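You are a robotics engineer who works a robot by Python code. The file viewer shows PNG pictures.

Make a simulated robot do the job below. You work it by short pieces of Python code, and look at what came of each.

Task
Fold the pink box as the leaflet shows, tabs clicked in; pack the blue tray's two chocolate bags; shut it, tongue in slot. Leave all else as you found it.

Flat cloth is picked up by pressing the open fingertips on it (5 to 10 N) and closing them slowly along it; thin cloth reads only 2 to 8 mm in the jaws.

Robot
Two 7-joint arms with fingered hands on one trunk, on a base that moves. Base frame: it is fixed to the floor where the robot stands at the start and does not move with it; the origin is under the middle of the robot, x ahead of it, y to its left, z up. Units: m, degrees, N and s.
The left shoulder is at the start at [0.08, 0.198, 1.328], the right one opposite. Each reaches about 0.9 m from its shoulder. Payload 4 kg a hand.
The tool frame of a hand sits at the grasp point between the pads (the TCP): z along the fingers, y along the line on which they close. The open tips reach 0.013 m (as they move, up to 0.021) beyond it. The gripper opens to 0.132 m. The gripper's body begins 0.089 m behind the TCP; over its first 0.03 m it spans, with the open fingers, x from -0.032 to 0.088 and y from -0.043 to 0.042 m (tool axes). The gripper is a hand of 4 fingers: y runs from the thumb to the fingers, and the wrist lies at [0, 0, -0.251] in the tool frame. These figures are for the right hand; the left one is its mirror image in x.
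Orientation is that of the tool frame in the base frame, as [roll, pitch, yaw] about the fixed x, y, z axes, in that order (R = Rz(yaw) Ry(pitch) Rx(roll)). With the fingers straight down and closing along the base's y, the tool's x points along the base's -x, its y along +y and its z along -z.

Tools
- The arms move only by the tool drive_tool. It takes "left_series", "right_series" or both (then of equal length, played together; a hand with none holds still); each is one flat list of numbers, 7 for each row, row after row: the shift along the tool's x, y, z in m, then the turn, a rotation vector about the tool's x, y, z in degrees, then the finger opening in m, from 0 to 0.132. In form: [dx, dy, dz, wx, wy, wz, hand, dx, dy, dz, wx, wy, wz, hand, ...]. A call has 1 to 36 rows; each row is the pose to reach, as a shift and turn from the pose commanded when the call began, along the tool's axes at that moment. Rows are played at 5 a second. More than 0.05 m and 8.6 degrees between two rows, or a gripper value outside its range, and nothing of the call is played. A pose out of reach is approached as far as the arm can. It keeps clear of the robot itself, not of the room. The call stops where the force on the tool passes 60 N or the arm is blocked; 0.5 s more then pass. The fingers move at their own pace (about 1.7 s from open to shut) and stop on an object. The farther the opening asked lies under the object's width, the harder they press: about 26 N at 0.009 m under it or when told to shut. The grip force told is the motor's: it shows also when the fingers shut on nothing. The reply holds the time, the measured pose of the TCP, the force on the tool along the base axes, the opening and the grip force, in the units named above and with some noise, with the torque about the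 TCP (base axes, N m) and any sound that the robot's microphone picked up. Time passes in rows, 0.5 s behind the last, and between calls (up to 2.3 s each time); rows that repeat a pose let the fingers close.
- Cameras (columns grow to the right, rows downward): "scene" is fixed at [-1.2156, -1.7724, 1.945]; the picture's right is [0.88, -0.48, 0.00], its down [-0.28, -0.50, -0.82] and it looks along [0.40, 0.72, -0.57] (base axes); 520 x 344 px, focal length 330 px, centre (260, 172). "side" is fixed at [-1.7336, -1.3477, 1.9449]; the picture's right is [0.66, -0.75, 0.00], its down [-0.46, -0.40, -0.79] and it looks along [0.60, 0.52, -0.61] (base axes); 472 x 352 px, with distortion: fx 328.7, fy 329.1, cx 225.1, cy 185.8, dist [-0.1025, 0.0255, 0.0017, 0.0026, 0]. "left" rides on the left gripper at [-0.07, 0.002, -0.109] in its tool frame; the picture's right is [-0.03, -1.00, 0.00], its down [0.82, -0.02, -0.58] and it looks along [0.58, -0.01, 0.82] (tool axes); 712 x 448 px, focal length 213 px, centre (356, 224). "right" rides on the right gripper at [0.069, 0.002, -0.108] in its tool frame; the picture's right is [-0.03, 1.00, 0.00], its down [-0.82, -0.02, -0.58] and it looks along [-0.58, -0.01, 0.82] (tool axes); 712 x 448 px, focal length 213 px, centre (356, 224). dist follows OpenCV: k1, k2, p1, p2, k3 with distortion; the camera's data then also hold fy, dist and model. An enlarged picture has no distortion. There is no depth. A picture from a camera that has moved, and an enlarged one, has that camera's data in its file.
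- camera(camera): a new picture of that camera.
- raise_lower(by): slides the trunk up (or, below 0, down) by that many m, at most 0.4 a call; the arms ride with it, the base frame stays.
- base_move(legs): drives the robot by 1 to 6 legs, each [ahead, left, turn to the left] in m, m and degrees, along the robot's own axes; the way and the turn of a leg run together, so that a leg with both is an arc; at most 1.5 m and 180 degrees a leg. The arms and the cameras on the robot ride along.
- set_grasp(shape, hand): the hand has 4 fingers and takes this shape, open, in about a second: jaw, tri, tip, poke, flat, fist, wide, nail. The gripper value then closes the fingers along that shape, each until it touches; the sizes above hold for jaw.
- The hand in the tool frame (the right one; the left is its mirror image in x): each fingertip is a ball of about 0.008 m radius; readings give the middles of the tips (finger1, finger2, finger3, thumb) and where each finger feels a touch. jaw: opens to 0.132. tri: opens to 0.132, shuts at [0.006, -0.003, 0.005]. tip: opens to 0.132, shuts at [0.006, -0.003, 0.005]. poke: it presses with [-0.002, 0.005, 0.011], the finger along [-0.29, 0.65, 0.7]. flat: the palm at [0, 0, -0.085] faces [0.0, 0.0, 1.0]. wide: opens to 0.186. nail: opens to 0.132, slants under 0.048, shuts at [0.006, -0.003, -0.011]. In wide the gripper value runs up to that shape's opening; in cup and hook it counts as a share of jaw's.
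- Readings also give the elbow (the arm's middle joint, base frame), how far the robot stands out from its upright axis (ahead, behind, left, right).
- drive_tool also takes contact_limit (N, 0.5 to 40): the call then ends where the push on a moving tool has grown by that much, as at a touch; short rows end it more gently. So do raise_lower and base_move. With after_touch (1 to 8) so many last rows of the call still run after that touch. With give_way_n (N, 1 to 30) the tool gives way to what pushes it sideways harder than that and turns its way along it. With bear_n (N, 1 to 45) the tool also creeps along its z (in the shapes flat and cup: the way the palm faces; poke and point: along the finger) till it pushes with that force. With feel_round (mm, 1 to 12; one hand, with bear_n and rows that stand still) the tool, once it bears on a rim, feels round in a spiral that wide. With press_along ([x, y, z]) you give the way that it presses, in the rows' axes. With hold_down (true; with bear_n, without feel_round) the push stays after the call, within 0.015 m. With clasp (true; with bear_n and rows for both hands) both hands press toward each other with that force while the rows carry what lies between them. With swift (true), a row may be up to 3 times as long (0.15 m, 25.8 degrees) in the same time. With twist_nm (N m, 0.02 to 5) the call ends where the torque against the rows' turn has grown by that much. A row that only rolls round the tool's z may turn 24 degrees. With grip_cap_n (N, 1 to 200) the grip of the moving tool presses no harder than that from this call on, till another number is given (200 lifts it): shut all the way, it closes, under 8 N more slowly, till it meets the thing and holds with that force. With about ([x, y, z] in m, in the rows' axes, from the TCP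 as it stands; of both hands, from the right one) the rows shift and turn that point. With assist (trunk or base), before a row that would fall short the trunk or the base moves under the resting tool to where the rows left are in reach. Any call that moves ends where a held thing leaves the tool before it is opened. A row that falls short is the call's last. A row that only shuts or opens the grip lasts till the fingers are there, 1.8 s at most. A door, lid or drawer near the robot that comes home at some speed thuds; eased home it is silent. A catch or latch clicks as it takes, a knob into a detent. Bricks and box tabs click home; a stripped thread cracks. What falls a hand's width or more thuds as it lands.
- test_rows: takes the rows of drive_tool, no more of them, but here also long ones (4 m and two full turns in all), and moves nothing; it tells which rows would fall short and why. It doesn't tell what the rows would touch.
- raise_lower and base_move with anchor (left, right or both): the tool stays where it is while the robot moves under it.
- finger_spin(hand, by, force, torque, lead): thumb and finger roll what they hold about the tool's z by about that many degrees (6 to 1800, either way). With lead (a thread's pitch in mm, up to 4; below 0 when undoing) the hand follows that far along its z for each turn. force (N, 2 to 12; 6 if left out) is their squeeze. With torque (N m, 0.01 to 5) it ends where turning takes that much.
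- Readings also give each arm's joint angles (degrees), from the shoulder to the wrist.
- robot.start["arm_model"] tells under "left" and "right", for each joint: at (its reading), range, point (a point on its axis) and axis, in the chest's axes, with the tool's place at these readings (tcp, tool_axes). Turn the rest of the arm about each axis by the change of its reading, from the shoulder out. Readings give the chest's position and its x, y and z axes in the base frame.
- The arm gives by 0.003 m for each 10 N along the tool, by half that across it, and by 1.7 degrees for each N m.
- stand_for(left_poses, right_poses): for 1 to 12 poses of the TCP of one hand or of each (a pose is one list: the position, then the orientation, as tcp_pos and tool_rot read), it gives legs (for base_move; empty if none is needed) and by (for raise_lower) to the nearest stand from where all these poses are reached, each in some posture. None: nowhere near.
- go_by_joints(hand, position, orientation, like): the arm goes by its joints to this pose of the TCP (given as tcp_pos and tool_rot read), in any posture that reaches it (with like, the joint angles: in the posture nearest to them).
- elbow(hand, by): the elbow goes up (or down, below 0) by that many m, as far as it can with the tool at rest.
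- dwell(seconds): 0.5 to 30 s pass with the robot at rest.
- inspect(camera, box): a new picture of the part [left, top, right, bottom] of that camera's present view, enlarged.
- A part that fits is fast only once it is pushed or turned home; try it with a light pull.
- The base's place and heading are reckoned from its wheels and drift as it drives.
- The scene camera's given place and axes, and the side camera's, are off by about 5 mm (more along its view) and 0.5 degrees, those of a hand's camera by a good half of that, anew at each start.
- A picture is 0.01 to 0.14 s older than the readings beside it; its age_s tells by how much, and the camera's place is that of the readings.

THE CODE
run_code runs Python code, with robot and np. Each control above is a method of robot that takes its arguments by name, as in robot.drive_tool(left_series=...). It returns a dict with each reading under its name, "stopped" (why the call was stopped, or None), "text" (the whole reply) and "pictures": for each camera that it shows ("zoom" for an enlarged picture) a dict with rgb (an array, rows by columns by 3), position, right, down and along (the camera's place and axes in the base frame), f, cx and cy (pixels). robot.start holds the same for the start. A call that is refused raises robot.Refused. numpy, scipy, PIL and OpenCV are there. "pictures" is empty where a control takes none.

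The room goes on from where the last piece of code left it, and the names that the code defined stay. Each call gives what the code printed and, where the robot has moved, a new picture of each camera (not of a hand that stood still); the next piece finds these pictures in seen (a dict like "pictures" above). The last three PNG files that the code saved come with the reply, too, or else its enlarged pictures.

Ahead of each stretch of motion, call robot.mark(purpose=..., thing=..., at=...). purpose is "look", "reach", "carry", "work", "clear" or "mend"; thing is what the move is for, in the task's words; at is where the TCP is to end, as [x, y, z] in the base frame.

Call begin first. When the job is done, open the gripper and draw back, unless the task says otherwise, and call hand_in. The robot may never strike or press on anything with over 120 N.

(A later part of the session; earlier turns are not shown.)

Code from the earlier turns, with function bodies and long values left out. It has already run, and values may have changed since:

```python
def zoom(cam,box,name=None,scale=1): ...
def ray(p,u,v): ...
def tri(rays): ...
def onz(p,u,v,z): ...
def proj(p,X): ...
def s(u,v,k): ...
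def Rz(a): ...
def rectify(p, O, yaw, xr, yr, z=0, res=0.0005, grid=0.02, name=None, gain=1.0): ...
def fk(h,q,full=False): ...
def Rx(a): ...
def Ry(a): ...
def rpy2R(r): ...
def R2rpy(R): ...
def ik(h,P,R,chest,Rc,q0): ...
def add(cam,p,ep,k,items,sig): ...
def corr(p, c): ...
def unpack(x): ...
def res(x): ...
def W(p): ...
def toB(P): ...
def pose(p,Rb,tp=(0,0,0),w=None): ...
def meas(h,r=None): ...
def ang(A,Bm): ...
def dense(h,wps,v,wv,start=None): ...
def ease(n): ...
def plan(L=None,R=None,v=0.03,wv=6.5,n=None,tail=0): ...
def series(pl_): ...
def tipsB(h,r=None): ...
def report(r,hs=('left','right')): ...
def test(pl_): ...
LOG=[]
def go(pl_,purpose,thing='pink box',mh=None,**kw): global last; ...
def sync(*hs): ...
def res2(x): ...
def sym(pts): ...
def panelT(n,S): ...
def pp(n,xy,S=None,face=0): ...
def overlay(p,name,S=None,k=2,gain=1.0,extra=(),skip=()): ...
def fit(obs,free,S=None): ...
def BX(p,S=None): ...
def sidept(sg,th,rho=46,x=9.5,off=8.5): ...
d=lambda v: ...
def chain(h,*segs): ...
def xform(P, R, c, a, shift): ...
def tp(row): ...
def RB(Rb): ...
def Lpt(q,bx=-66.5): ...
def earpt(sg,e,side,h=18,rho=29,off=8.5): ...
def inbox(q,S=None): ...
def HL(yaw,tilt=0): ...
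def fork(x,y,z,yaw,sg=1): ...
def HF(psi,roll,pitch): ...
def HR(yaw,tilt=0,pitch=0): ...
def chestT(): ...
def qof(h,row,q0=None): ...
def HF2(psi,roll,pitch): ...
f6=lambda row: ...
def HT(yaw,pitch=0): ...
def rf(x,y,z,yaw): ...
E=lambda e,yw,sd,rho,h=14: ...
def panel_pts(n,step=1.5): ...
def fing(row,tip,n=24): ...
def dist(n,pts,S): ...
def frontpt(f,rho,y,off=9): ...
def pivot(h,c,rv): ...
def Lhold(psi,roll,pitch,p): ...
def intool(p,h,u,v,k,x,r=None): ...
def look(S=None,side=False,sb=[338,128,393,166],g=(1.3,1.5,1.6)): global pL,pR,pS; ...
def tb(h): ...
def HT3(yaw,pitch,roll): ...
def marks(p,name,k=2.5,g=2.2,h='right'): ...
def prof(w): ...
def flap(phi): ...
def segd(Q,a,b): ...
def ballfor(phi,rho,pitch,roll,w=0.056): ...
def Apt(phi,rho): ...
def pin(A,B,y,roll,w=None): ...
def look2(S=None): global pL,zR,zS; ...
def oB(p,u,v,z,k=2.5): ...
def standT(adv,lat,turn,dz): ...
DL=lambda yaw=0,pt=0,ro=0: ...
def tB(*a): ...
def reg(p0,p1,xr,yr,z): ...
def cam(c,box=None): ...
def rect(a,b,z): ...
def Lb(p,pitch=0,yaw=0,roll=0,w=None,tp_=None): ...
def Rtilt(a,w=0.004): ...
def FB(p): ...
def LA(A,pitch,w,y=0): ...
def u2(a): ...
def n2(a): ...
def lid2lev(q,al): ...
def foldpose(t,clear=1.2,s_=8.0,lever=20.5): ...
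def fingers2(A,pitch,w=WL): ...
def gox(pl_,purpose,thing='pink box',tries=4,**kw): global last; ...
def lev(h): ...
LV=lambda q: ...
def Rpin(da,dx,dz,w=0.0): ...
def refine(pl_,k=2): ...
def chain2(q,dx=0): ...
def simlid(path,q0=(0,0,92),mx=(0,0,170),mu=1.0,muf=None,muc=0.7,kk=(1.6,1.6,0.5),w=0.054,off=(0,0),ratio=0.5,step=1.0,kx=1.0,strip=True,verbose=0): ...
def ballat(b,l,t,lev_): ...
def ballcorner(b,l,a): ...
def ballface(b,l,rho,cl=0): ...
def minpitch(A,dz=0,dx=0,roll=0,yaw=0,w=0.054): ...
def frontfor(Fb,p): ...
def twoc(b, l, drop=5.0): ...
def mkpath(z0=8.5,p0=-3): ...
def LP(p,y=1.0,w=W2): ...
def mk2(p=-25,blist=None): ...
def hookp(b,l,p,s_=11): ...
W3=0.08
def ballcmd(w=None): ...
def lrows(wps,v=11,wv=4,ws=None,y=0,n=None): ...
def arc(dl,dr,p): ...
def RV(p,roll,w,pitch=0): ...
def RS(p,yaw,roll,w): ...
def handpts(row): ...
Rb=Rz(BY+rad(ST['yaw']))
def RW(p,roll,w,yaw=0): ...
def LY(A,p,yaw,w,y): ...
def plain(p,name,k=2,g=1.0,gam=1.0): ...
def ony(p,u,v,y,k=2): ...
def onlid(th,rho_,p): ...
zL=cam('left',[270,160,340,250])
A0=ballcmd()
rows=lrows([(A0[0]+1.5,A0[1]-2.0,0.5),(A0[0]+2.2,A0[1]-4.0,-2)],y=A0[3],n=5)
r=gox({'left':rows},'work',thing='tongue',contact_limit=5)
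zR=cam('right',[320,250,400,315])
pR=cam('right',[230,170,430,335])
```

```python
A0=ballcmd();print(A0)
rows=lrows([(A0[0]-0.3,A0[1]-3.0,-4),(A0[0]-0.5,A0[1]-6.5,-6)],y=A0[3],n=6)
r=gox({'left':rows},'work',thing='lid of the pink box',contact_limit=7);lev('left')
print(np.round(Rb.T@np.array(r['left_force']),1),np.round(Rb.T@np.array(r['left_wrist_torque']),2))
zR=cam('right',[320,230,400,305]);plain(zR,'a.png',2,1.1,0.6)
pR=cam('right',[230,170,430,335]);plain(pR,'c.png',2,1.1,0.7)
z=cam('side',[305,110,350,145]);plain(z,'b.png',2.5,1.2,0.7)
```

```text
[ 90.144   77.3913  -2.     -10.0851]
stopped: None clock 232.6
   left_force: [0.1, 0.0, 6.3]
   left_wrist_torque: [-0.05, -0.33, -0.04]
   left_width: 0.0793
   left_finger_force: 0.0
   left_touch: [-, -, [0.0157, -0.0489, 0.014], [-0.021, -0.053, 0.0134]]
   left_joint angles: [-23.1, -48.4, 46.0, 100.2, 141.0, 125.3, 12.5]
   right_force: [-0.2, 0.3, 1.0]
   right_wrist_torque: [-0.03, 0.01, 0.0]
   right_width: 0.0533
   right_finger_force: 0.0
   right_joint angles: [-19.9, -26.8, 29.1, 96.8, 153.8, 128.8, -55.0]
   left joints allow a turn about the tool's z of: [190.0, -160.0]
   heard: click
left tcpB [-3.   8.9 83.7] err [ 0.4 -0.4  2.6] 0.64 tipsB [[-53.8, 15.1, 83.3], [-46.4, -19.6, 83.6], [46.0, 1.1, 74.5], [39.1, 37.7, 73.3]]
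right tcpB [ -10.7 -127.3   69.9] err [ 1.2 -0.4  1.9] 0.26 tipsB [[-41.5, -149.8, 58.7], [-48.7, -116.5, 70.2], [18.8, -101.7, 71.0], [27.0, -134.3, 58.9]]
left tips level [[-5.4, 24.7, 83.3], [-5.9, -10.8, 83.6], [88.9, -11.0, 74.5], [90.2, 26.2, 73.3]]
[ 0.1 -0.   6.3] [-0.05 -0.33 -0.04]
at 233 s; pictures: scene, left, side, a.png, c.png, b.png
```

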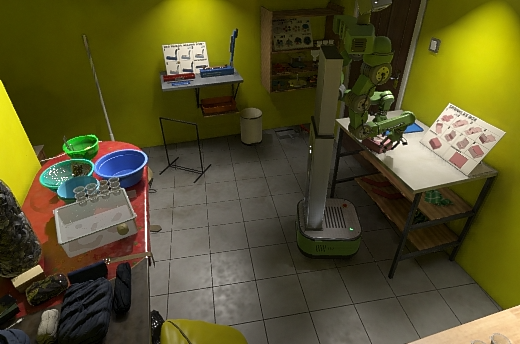

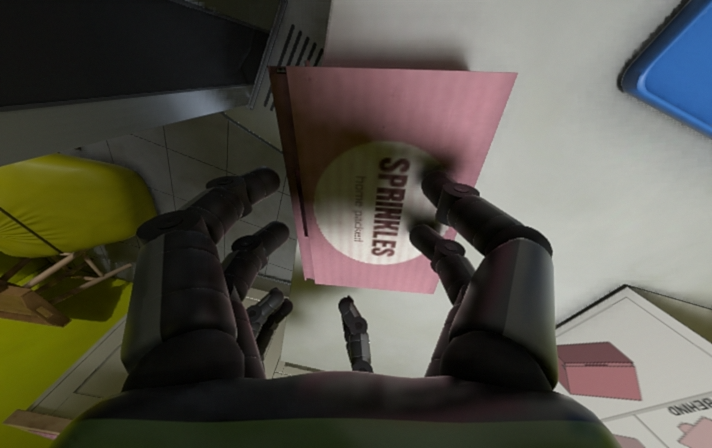

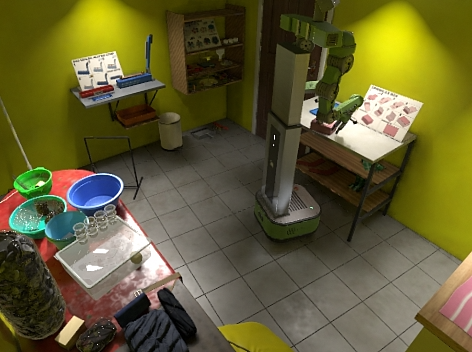

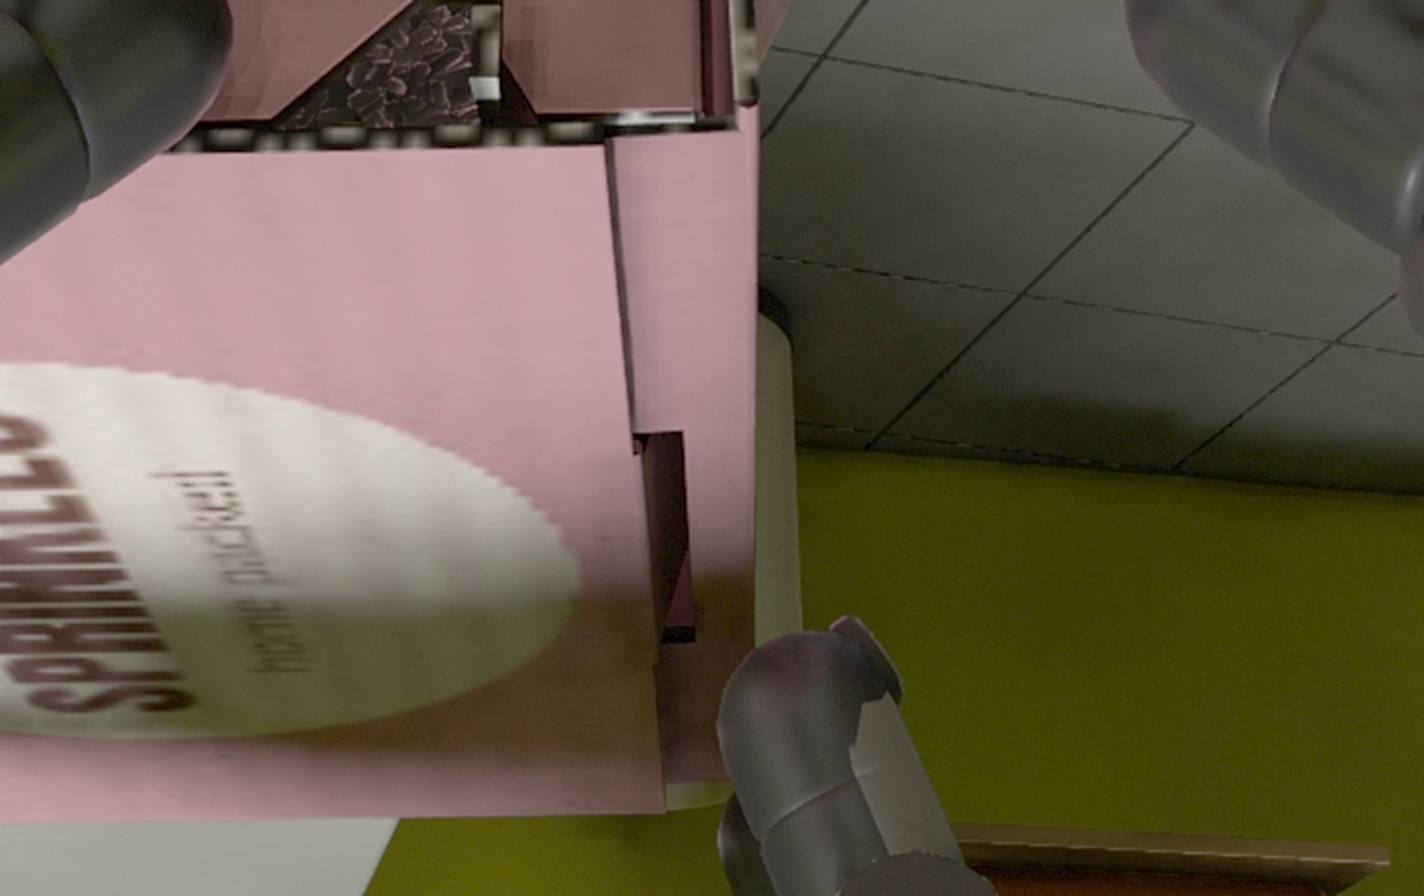

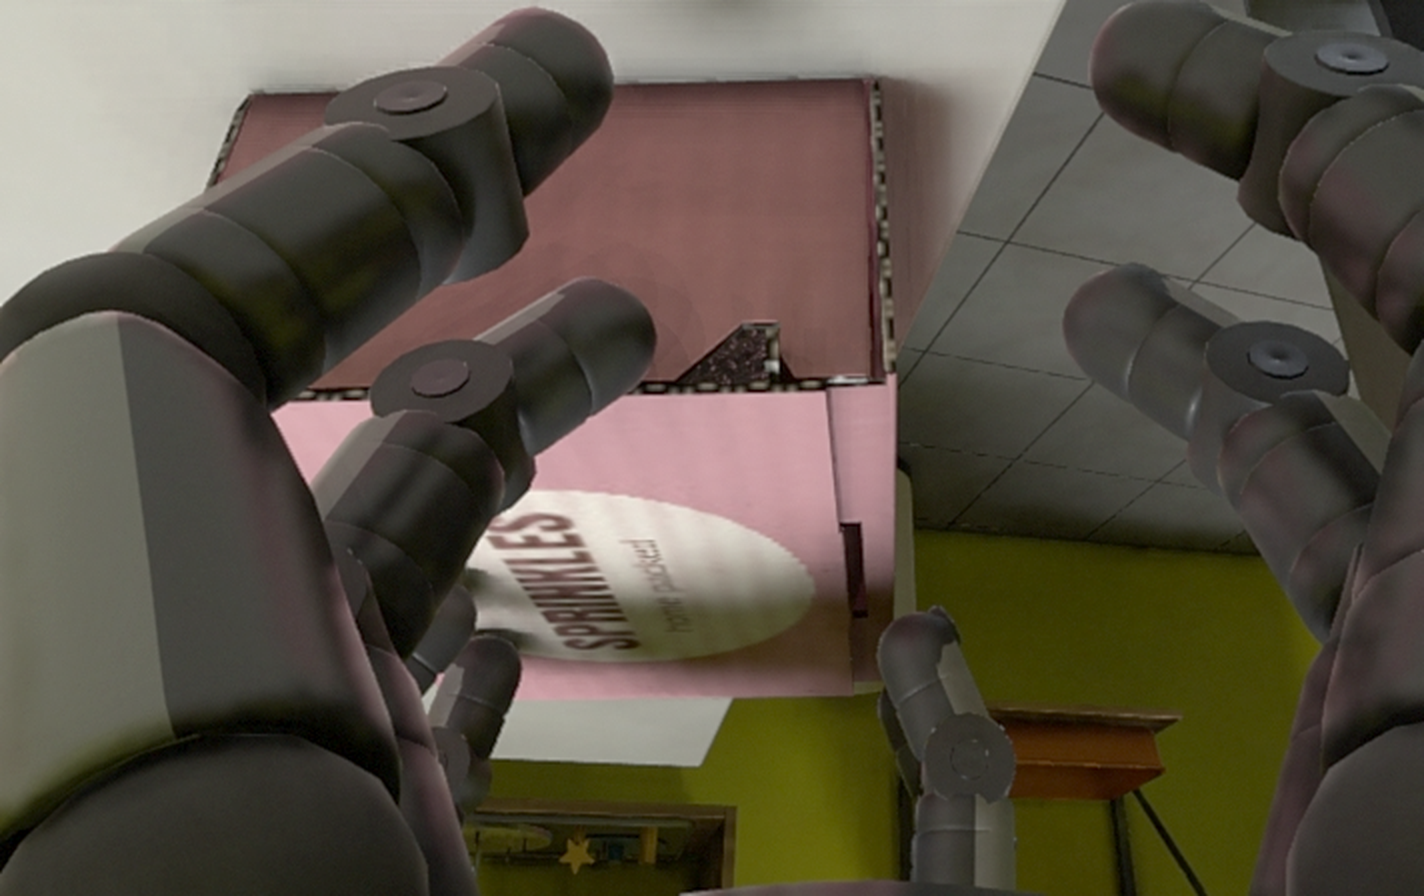

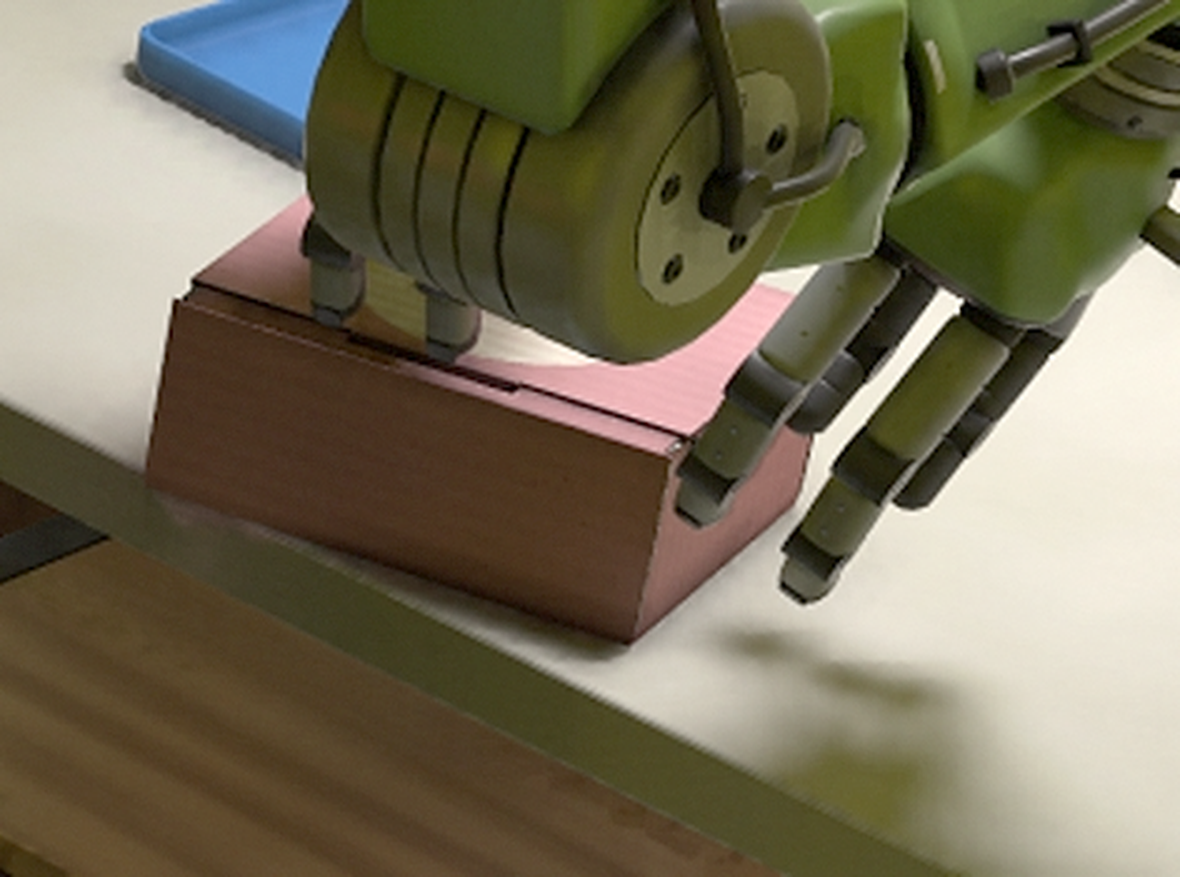

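```python
A0=ballcmd();print(A0)
rows=lrows([(88,80,-3),(80,83,5),(76,81,15)],y=-16,v=8,wv=4)
print(len(rows),[np.round(qof('left',rw)[1],1) for rw in rows])
r=gox({'left':rows},'reach',thing='pink box');lev('left')
zR=cam('right',[320,230,400,305]);plain(zR,'a.png',2,1.1,0.6)
z=cam('side',[305,110,350,145]);plain(z,'b.png',2.5,1.2,0.7)
```

```text
[ 89.644   70.8913  -6.     -10.0851]
8 [np.float64(0.0), np.float64(0.0), np.float64(0.0), np.float64(0.0), np.float64(0.0), np.float64(0.0), np.float64(0.0), np.float64(0.0)]
stopped: None clock 234.7
   left_force: [0.1, 0.4, 0.5]
   left_wrist_torque: [0.0, -0.01, 0.01]
   left_width: 0.0808
   left_finger_force: 0.1
   left_joint angles: [-52.4, -49.5, 38.4, 105.8, 127.8, 114.2, 46.4]
   right_force: [0.7, -0.2, 0.6]
   right_wrist_torque: [0.0, -0.03, -0.01]
   right_width: 0.0533
   right_finger_force: 0.1
   right_joint angles: [-19.9, -26.8, 29.1, 96.8, 153.8, 128.8, -54.9]
   left joints allow a turn about the tool's z of: [220.0, -130.0]
left tcpB [-16.3   0.7  75.3] err [-0.4  0.4  1.7] 0.51 tipsB [[-64.2, 7.6, 58.6], [-56.8, -27.1, 58.3], [35.0, -6.4, 82.9], [26.4, 29.7, 82.0]]
right tcpB [ -10.1 -127.2   69.7] err [ 1.9 -0.2  1.7] 0.26 tipsB [[-40.8, -149.6, 58.5], [-48.0, -116.3, 70.0], [19.5, -101.5, 70.8], [27.7, -134.2, 58.7]]
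left tips level [[-17.2, 19.8, 58.6], [-17.6, -15.7, 58.3], [76.4, -15.8, 82.9], [76.0, 21.3, 82.0]]
at 235 s; pictures: scene, left, side, a.png, b.png
```

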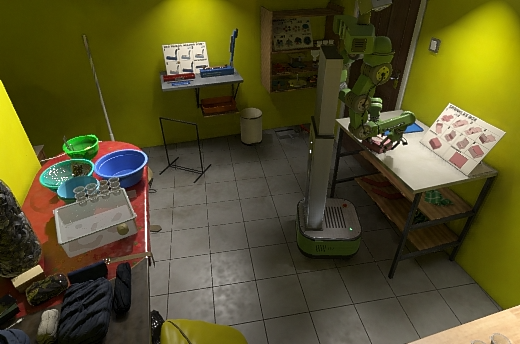

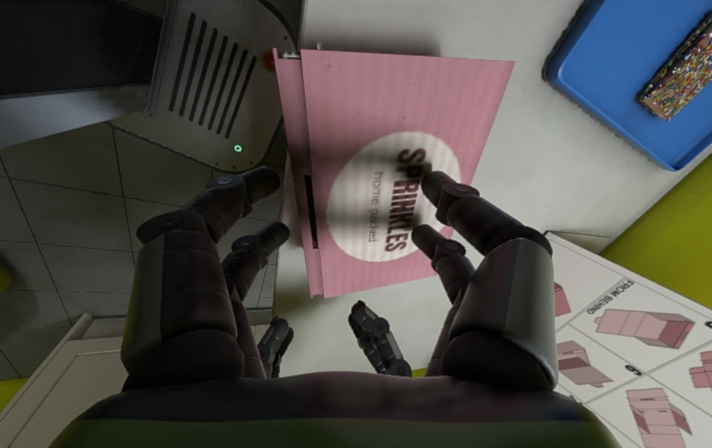

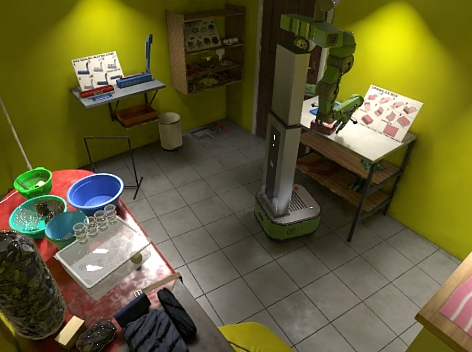

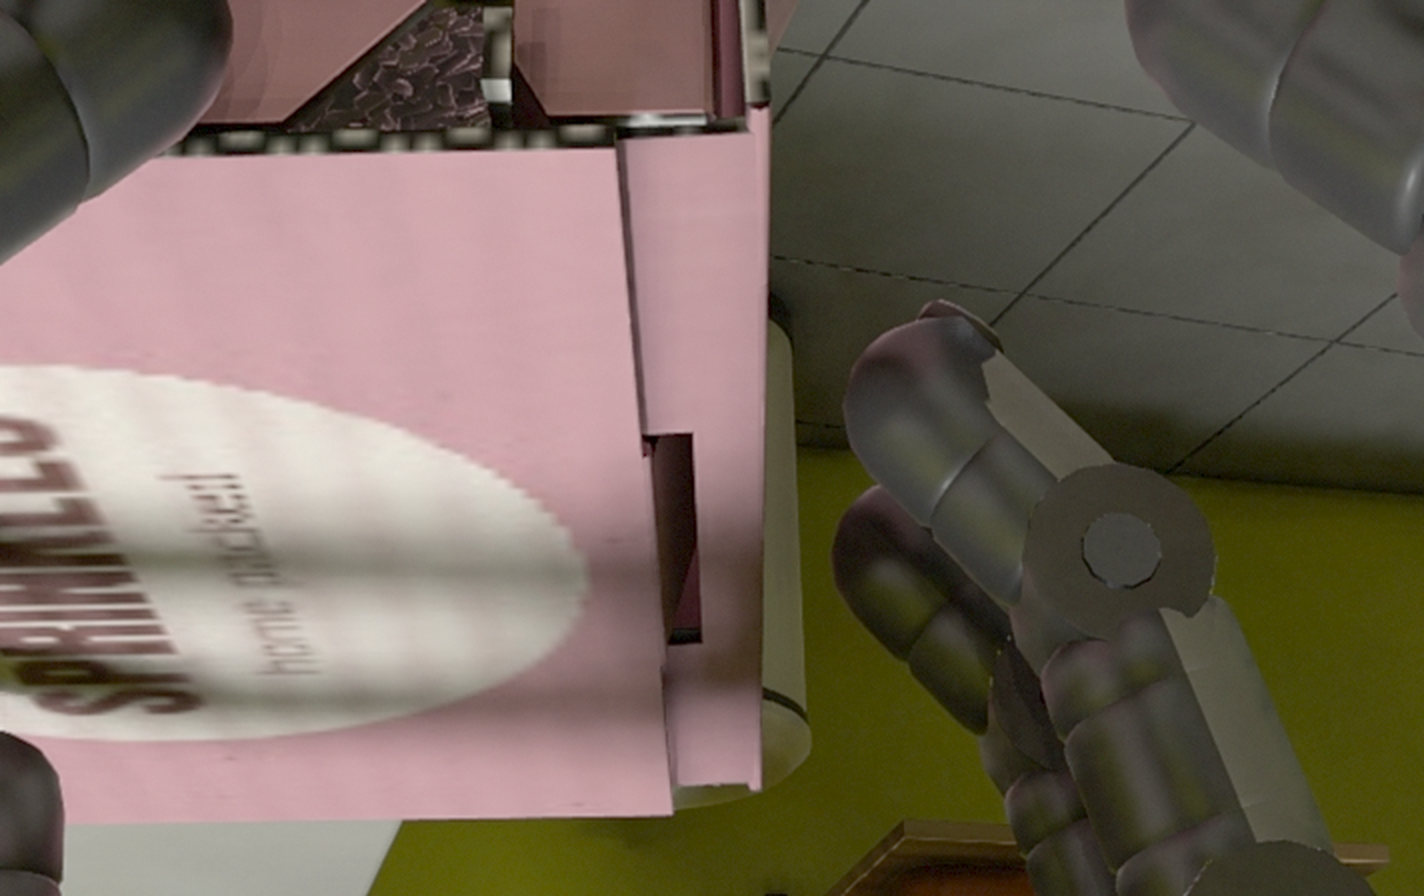

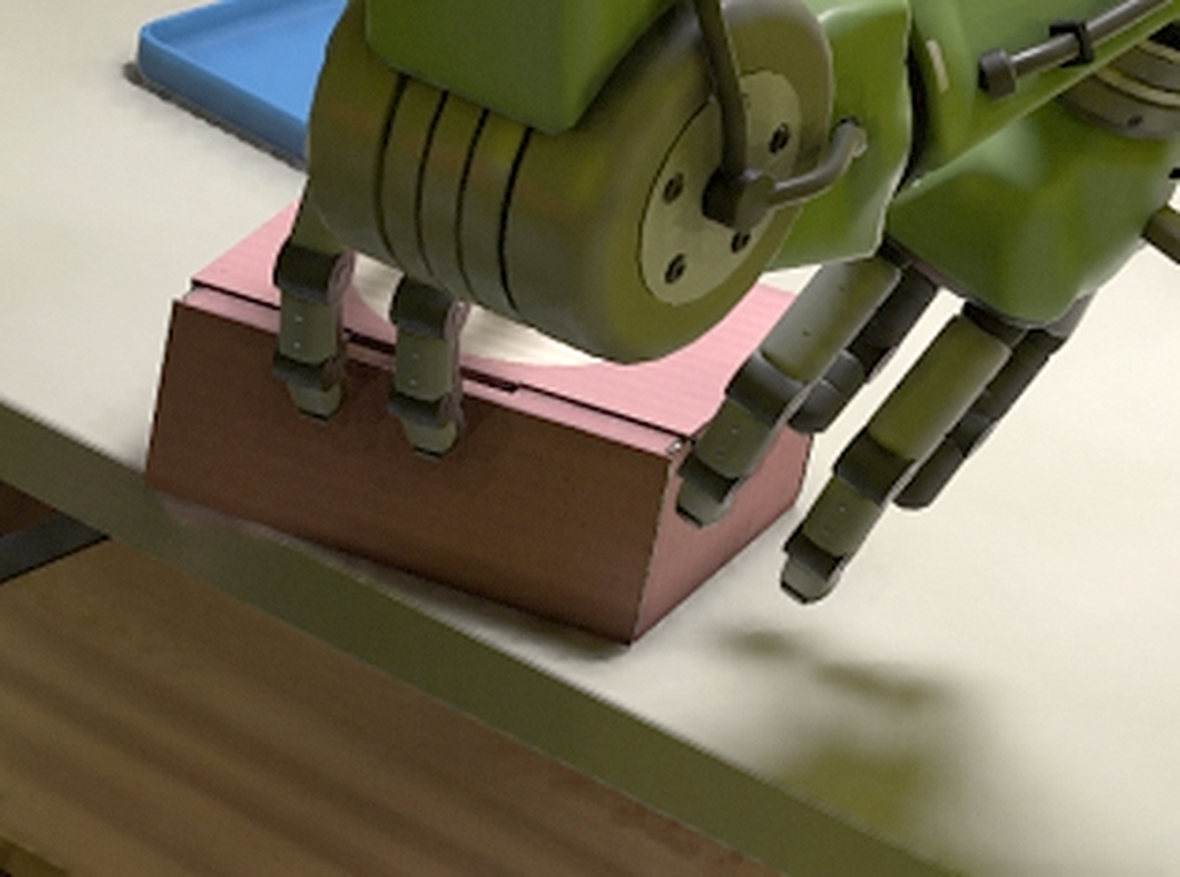

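```python
A0=ballcmd()
rowsL=lrows([(A0[0]+6,A0[1]-2,15),(A0[0]+38,A0[1]-2,15)],y=A0[3],v=7)
n=len(rowsL)
plR=plan(R=[RW((4,-150,110),15,0.07),RW((10,-215,185),6,0.10)],v=0.03,n=n)
q0=None
for row in plR['right']: q0,e=qof('right',row,q0)
print(n,np.round(q0),round(e,1))
fin=LP((130,200,3),y=80,w=0.11);print(qof('left',fin))
if e<1:
    r=gox({'left':rowsL,'right':plR['right']},'carry',thing='pink box',mh='left')
    lev('left')
    if not r['stopped']:
        A1=ballcmd()
        pl=plan(L=[LP((A1[0]-5,A1[1]+18,14),y=A1[3],w=W3),LP((A1[0]+4,A1[1]+60,9),y=A1[3]+25,w=0.095),fin],v=0.03)
        r=gox(pl,'clear',thing='pink box')
z=cam('scene',[360,108,430,165]);plain(z,'a.png',2.5,1.15,0.8)
z=cam('side',[295,100,375,155]);plain(z,'b.png',2.5,1.15,0.8)
z=cam('left');plain(z,'c.png',2,1.15,0.8)
```

```text
7 [-14. -39.  65.  89. 119. 156. -83.] 0.0
(array([ -6.9021, -65.    ,  51.223 , 126.8053, 121.143 , 143.707 ,
       -18.058 ]), np.float64(0.0008286242034370196))
stopped: None clock 236.7
   left_force: [0.6, -0.6, -0.1]
   left_wrist_torque: [0.0, 0.0, -0.01]
   left_width: 0.0811
   left_finger_force: 0.0
   left_joint angles: [-41.1, -45.1, 33.2, 106.6, 130.5, 109.9, 37.8]
   right_force: [-0.4, -0.8, 0.1]
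   right_wrist_torque: [0.0, 0.03, 0.02]
   right_width: 0.1
   right_finger_force: 0.0
   right_joint angles: [-14.0, -39.8, 63.2, 90.3, 120.9, 154.1, -81.1]
   left joints allow a turn about the tool's z of: [210.0, -140.0]
   right joints allow a turn about the tool's z of: [260.0, -100.0]
left tcpB [21.2  8.2 70.8] err [ 0.1 -0.5 -0.8] 0.56 tipsB [[-26.6, 14.9, 54.0], [-19.1, -19.8, 53.9], [72.5, 1.2, 78.5], [63.9, 37.3, 77.4]]
right tcpB [  13.1 -214.9  184.8] err [-1.1  0.4 -0.2] 0.24 tipsB [[-38.2, -243.8, 176.4], [-47.5, -209.9, 180.5], [64.9, -184.1, 181.7], [73.9, -219.4, 177.2]]
left tips level [[21.1, 18.6, 54.0], [20.7, -16.9, 53.9], [114.7, -16.7, 78.5], [114.3, 20.4, 77.4]]
stopped: None clock 239.4
   left_force: [0.4, 0.7, -0.6]
   left_wrist_torque: [0.0, -0.01, 0.0]
   left_width: 0.1096
   left_finger_force: 0.0
   left_joint angles: [-5.4, -63.3, 49.5, 127.6, 120.1, 145.9, -21.2]
   right_force: [-0.7, -0.1, 0.1]
   right_wrist_torque: [0.0, 0.02, 0.0]
   right_width: 0.1001
   right_finger_force: 0.1
   right_joint angles: [-14.1, -40.9, 65.3, 89.7, 119.8, 155.5, -82.2]
   left joints allow a turn about the tool's z of: [150.0, -210.0]
left tcpB [  2.1 101.8 202.3] err [ 1.7 -0.7  0.4] 0.51 tipsB [[-62.0, 105.9, 193.1], [-54.9, 69.9, 193.7], [68.2, 98.7, 199.7], [58.9, 134.7, 200.5]]
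right tcpB [  12.6 -214.7  186.5] err [-1.7  0.7  1.5] 0.33 tipsB [[-38.7, -243.5, 178.0], [-48.1, -209.6, 182.1], [64.4, -183.8, 183.5], [73.4, -219.1, 179.0]]
at 239 s; pictures: scene, right, left, side, a.png, b.png, c.png
```

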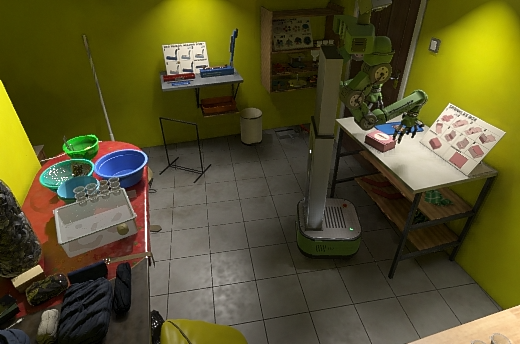

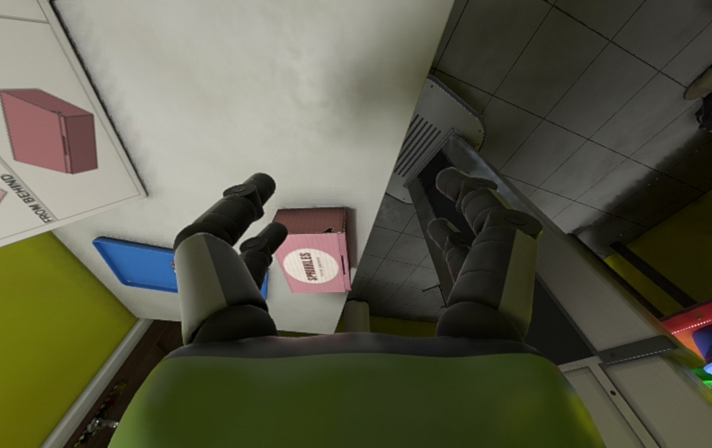

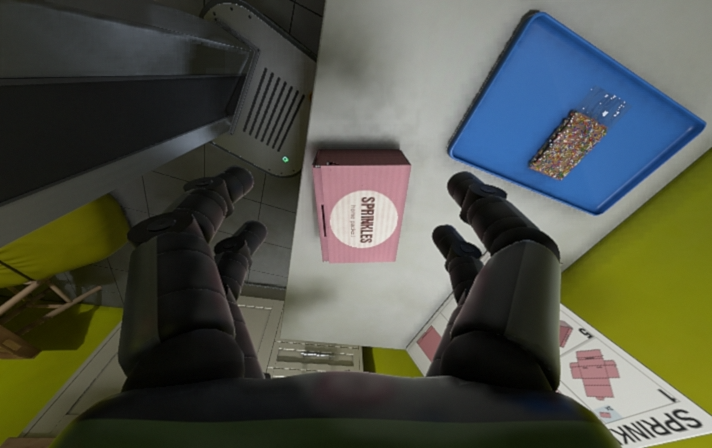

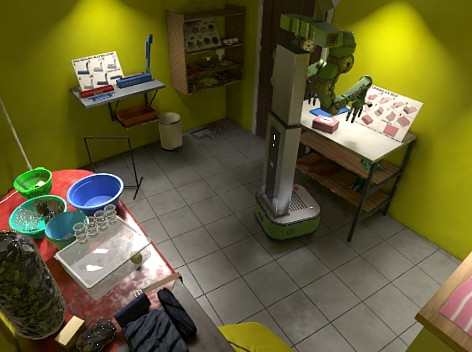

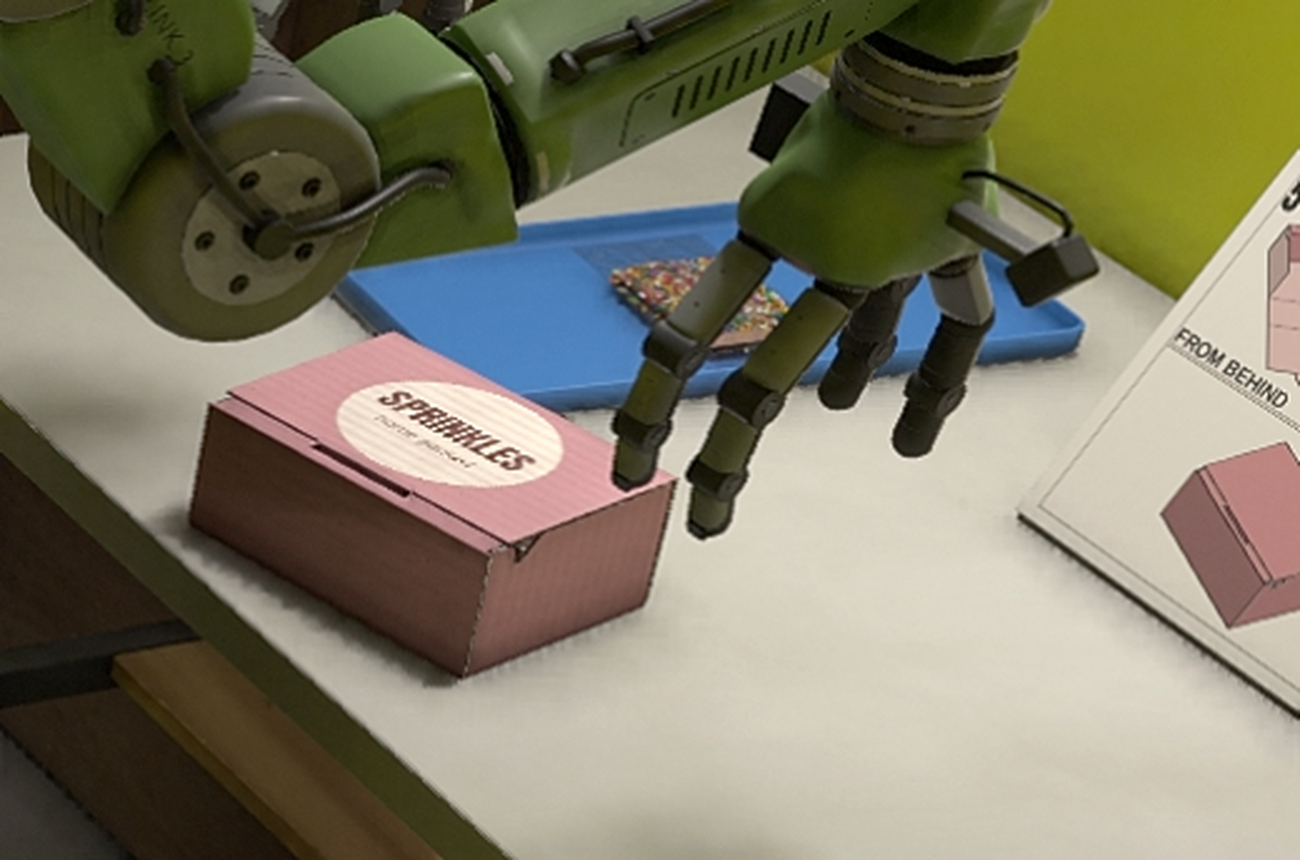

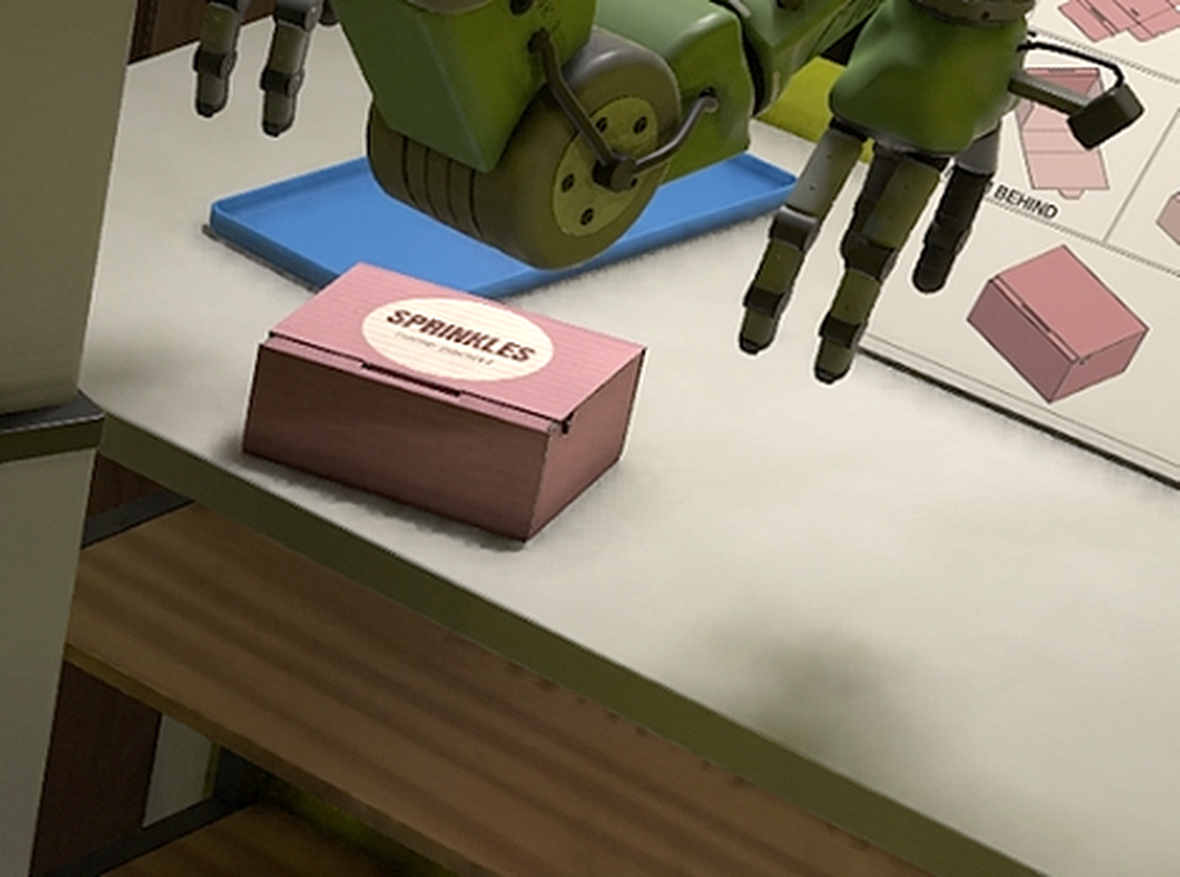

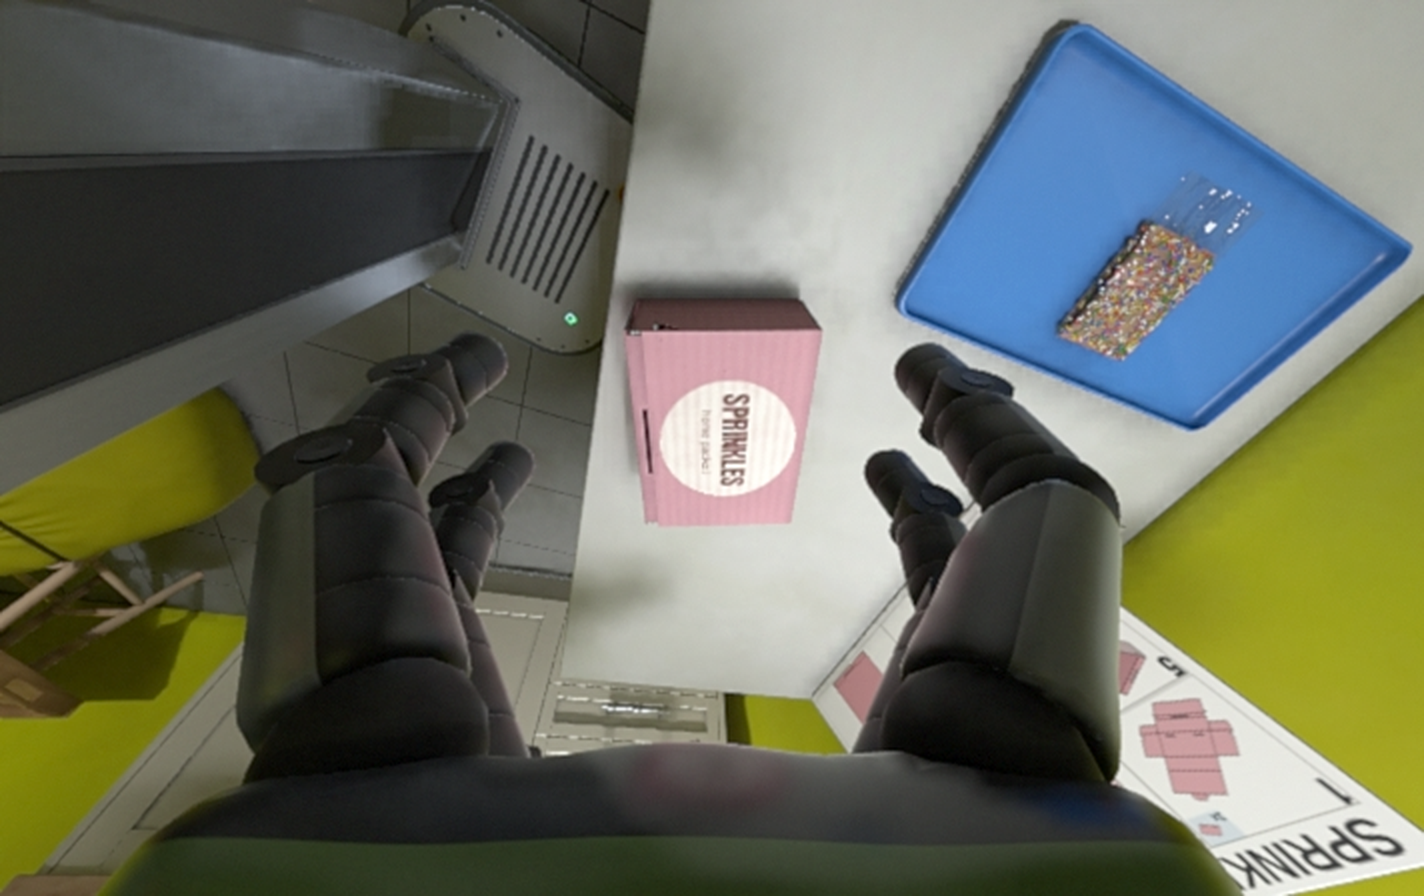

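```python
z=cam('scene',[415,92,510,180]);plain(z,'a.png',2.5,1.1,0.9)
z=cam('right',[265,195,375,305]);plain(z,'b.png',2,1.1,0.7)
print([ (round(x['clock'],1),l) for x in LOG for l in x['text'].split('\n') if l.startswith('heard')])
```

```text
[(126.9, 'heard: click, click'), (232.6, 'heard: click')]
at 239 s; pictures: a.png, b.png
```

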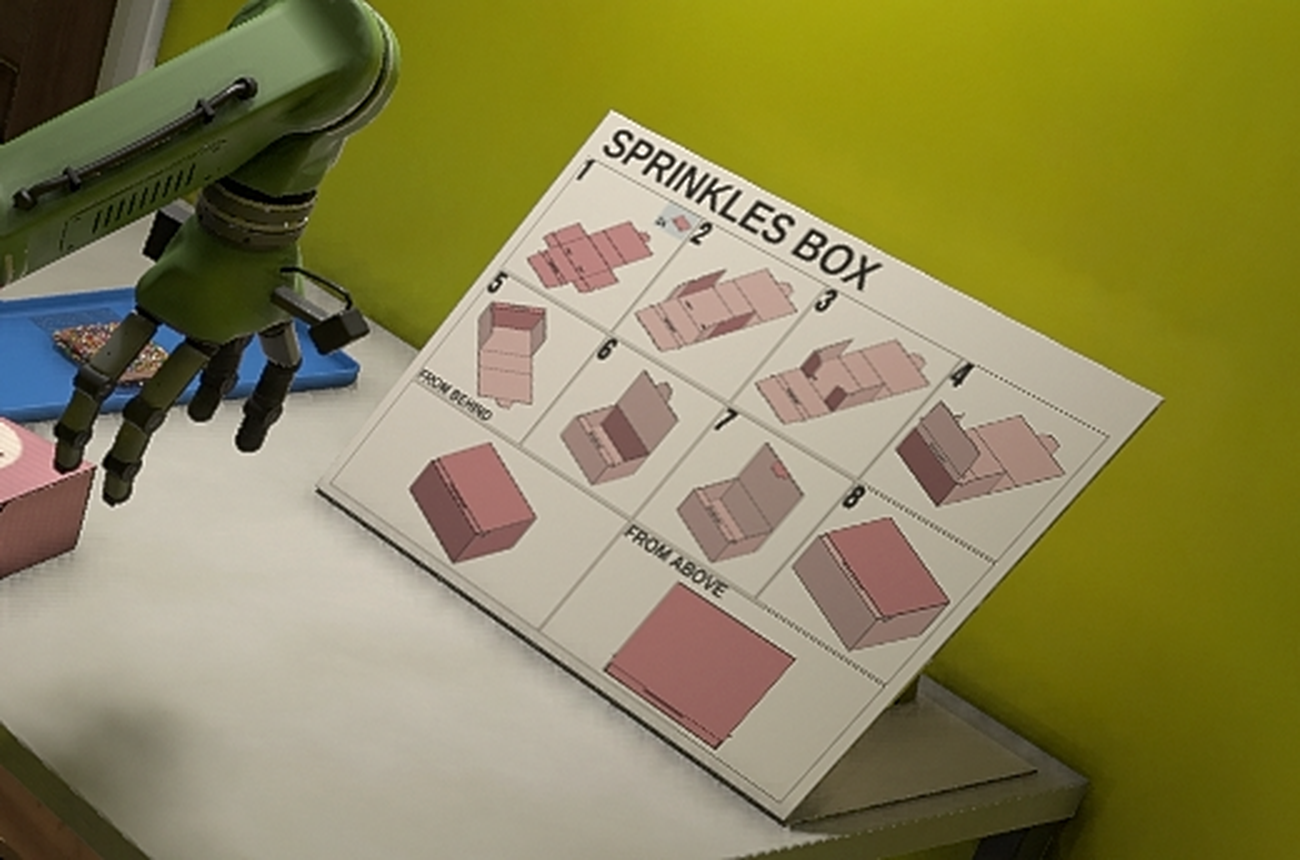

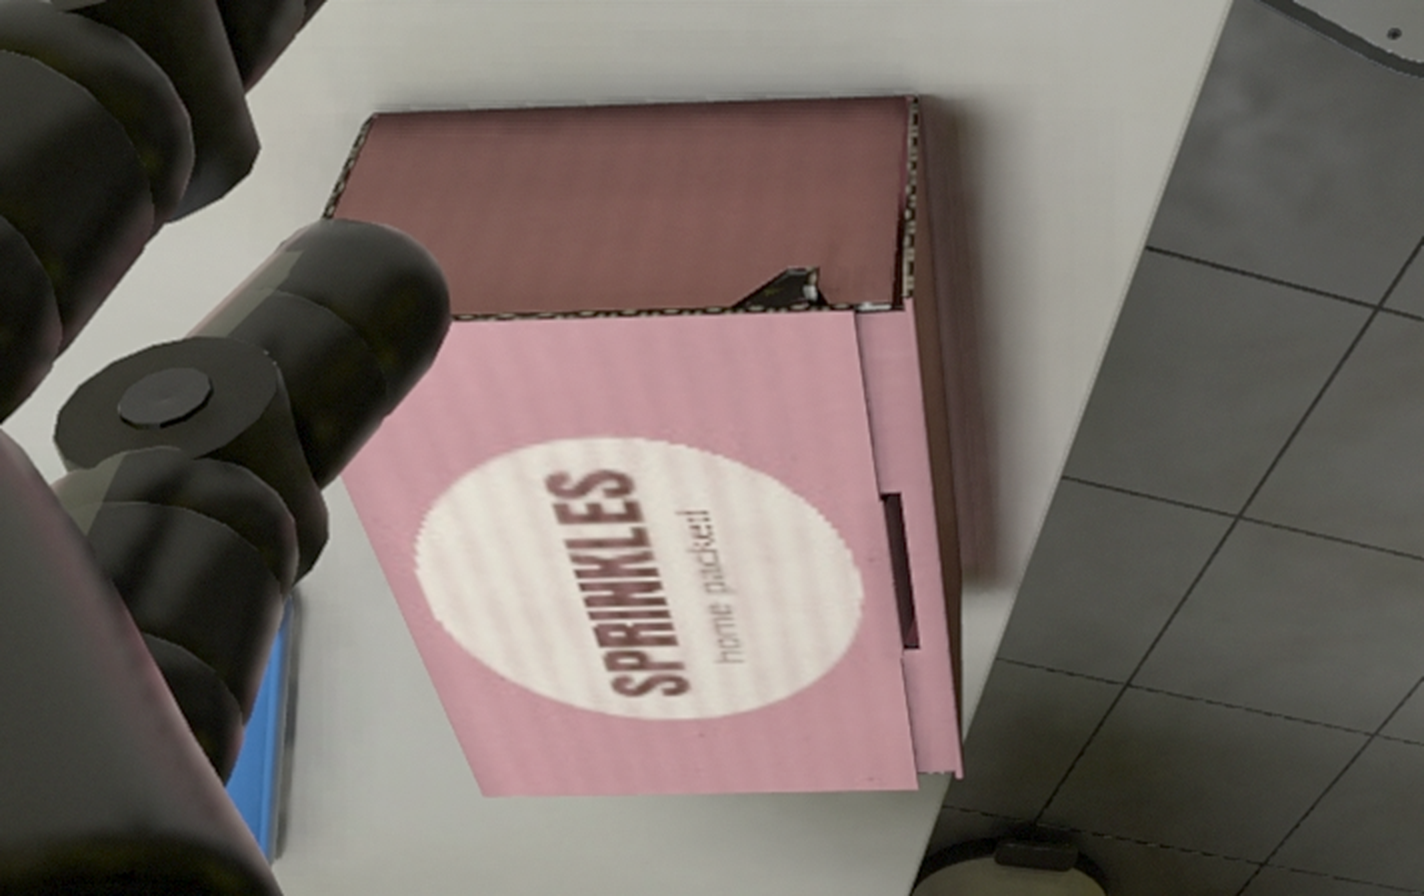

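Request:
hand_in()

```text
Handed in.
```

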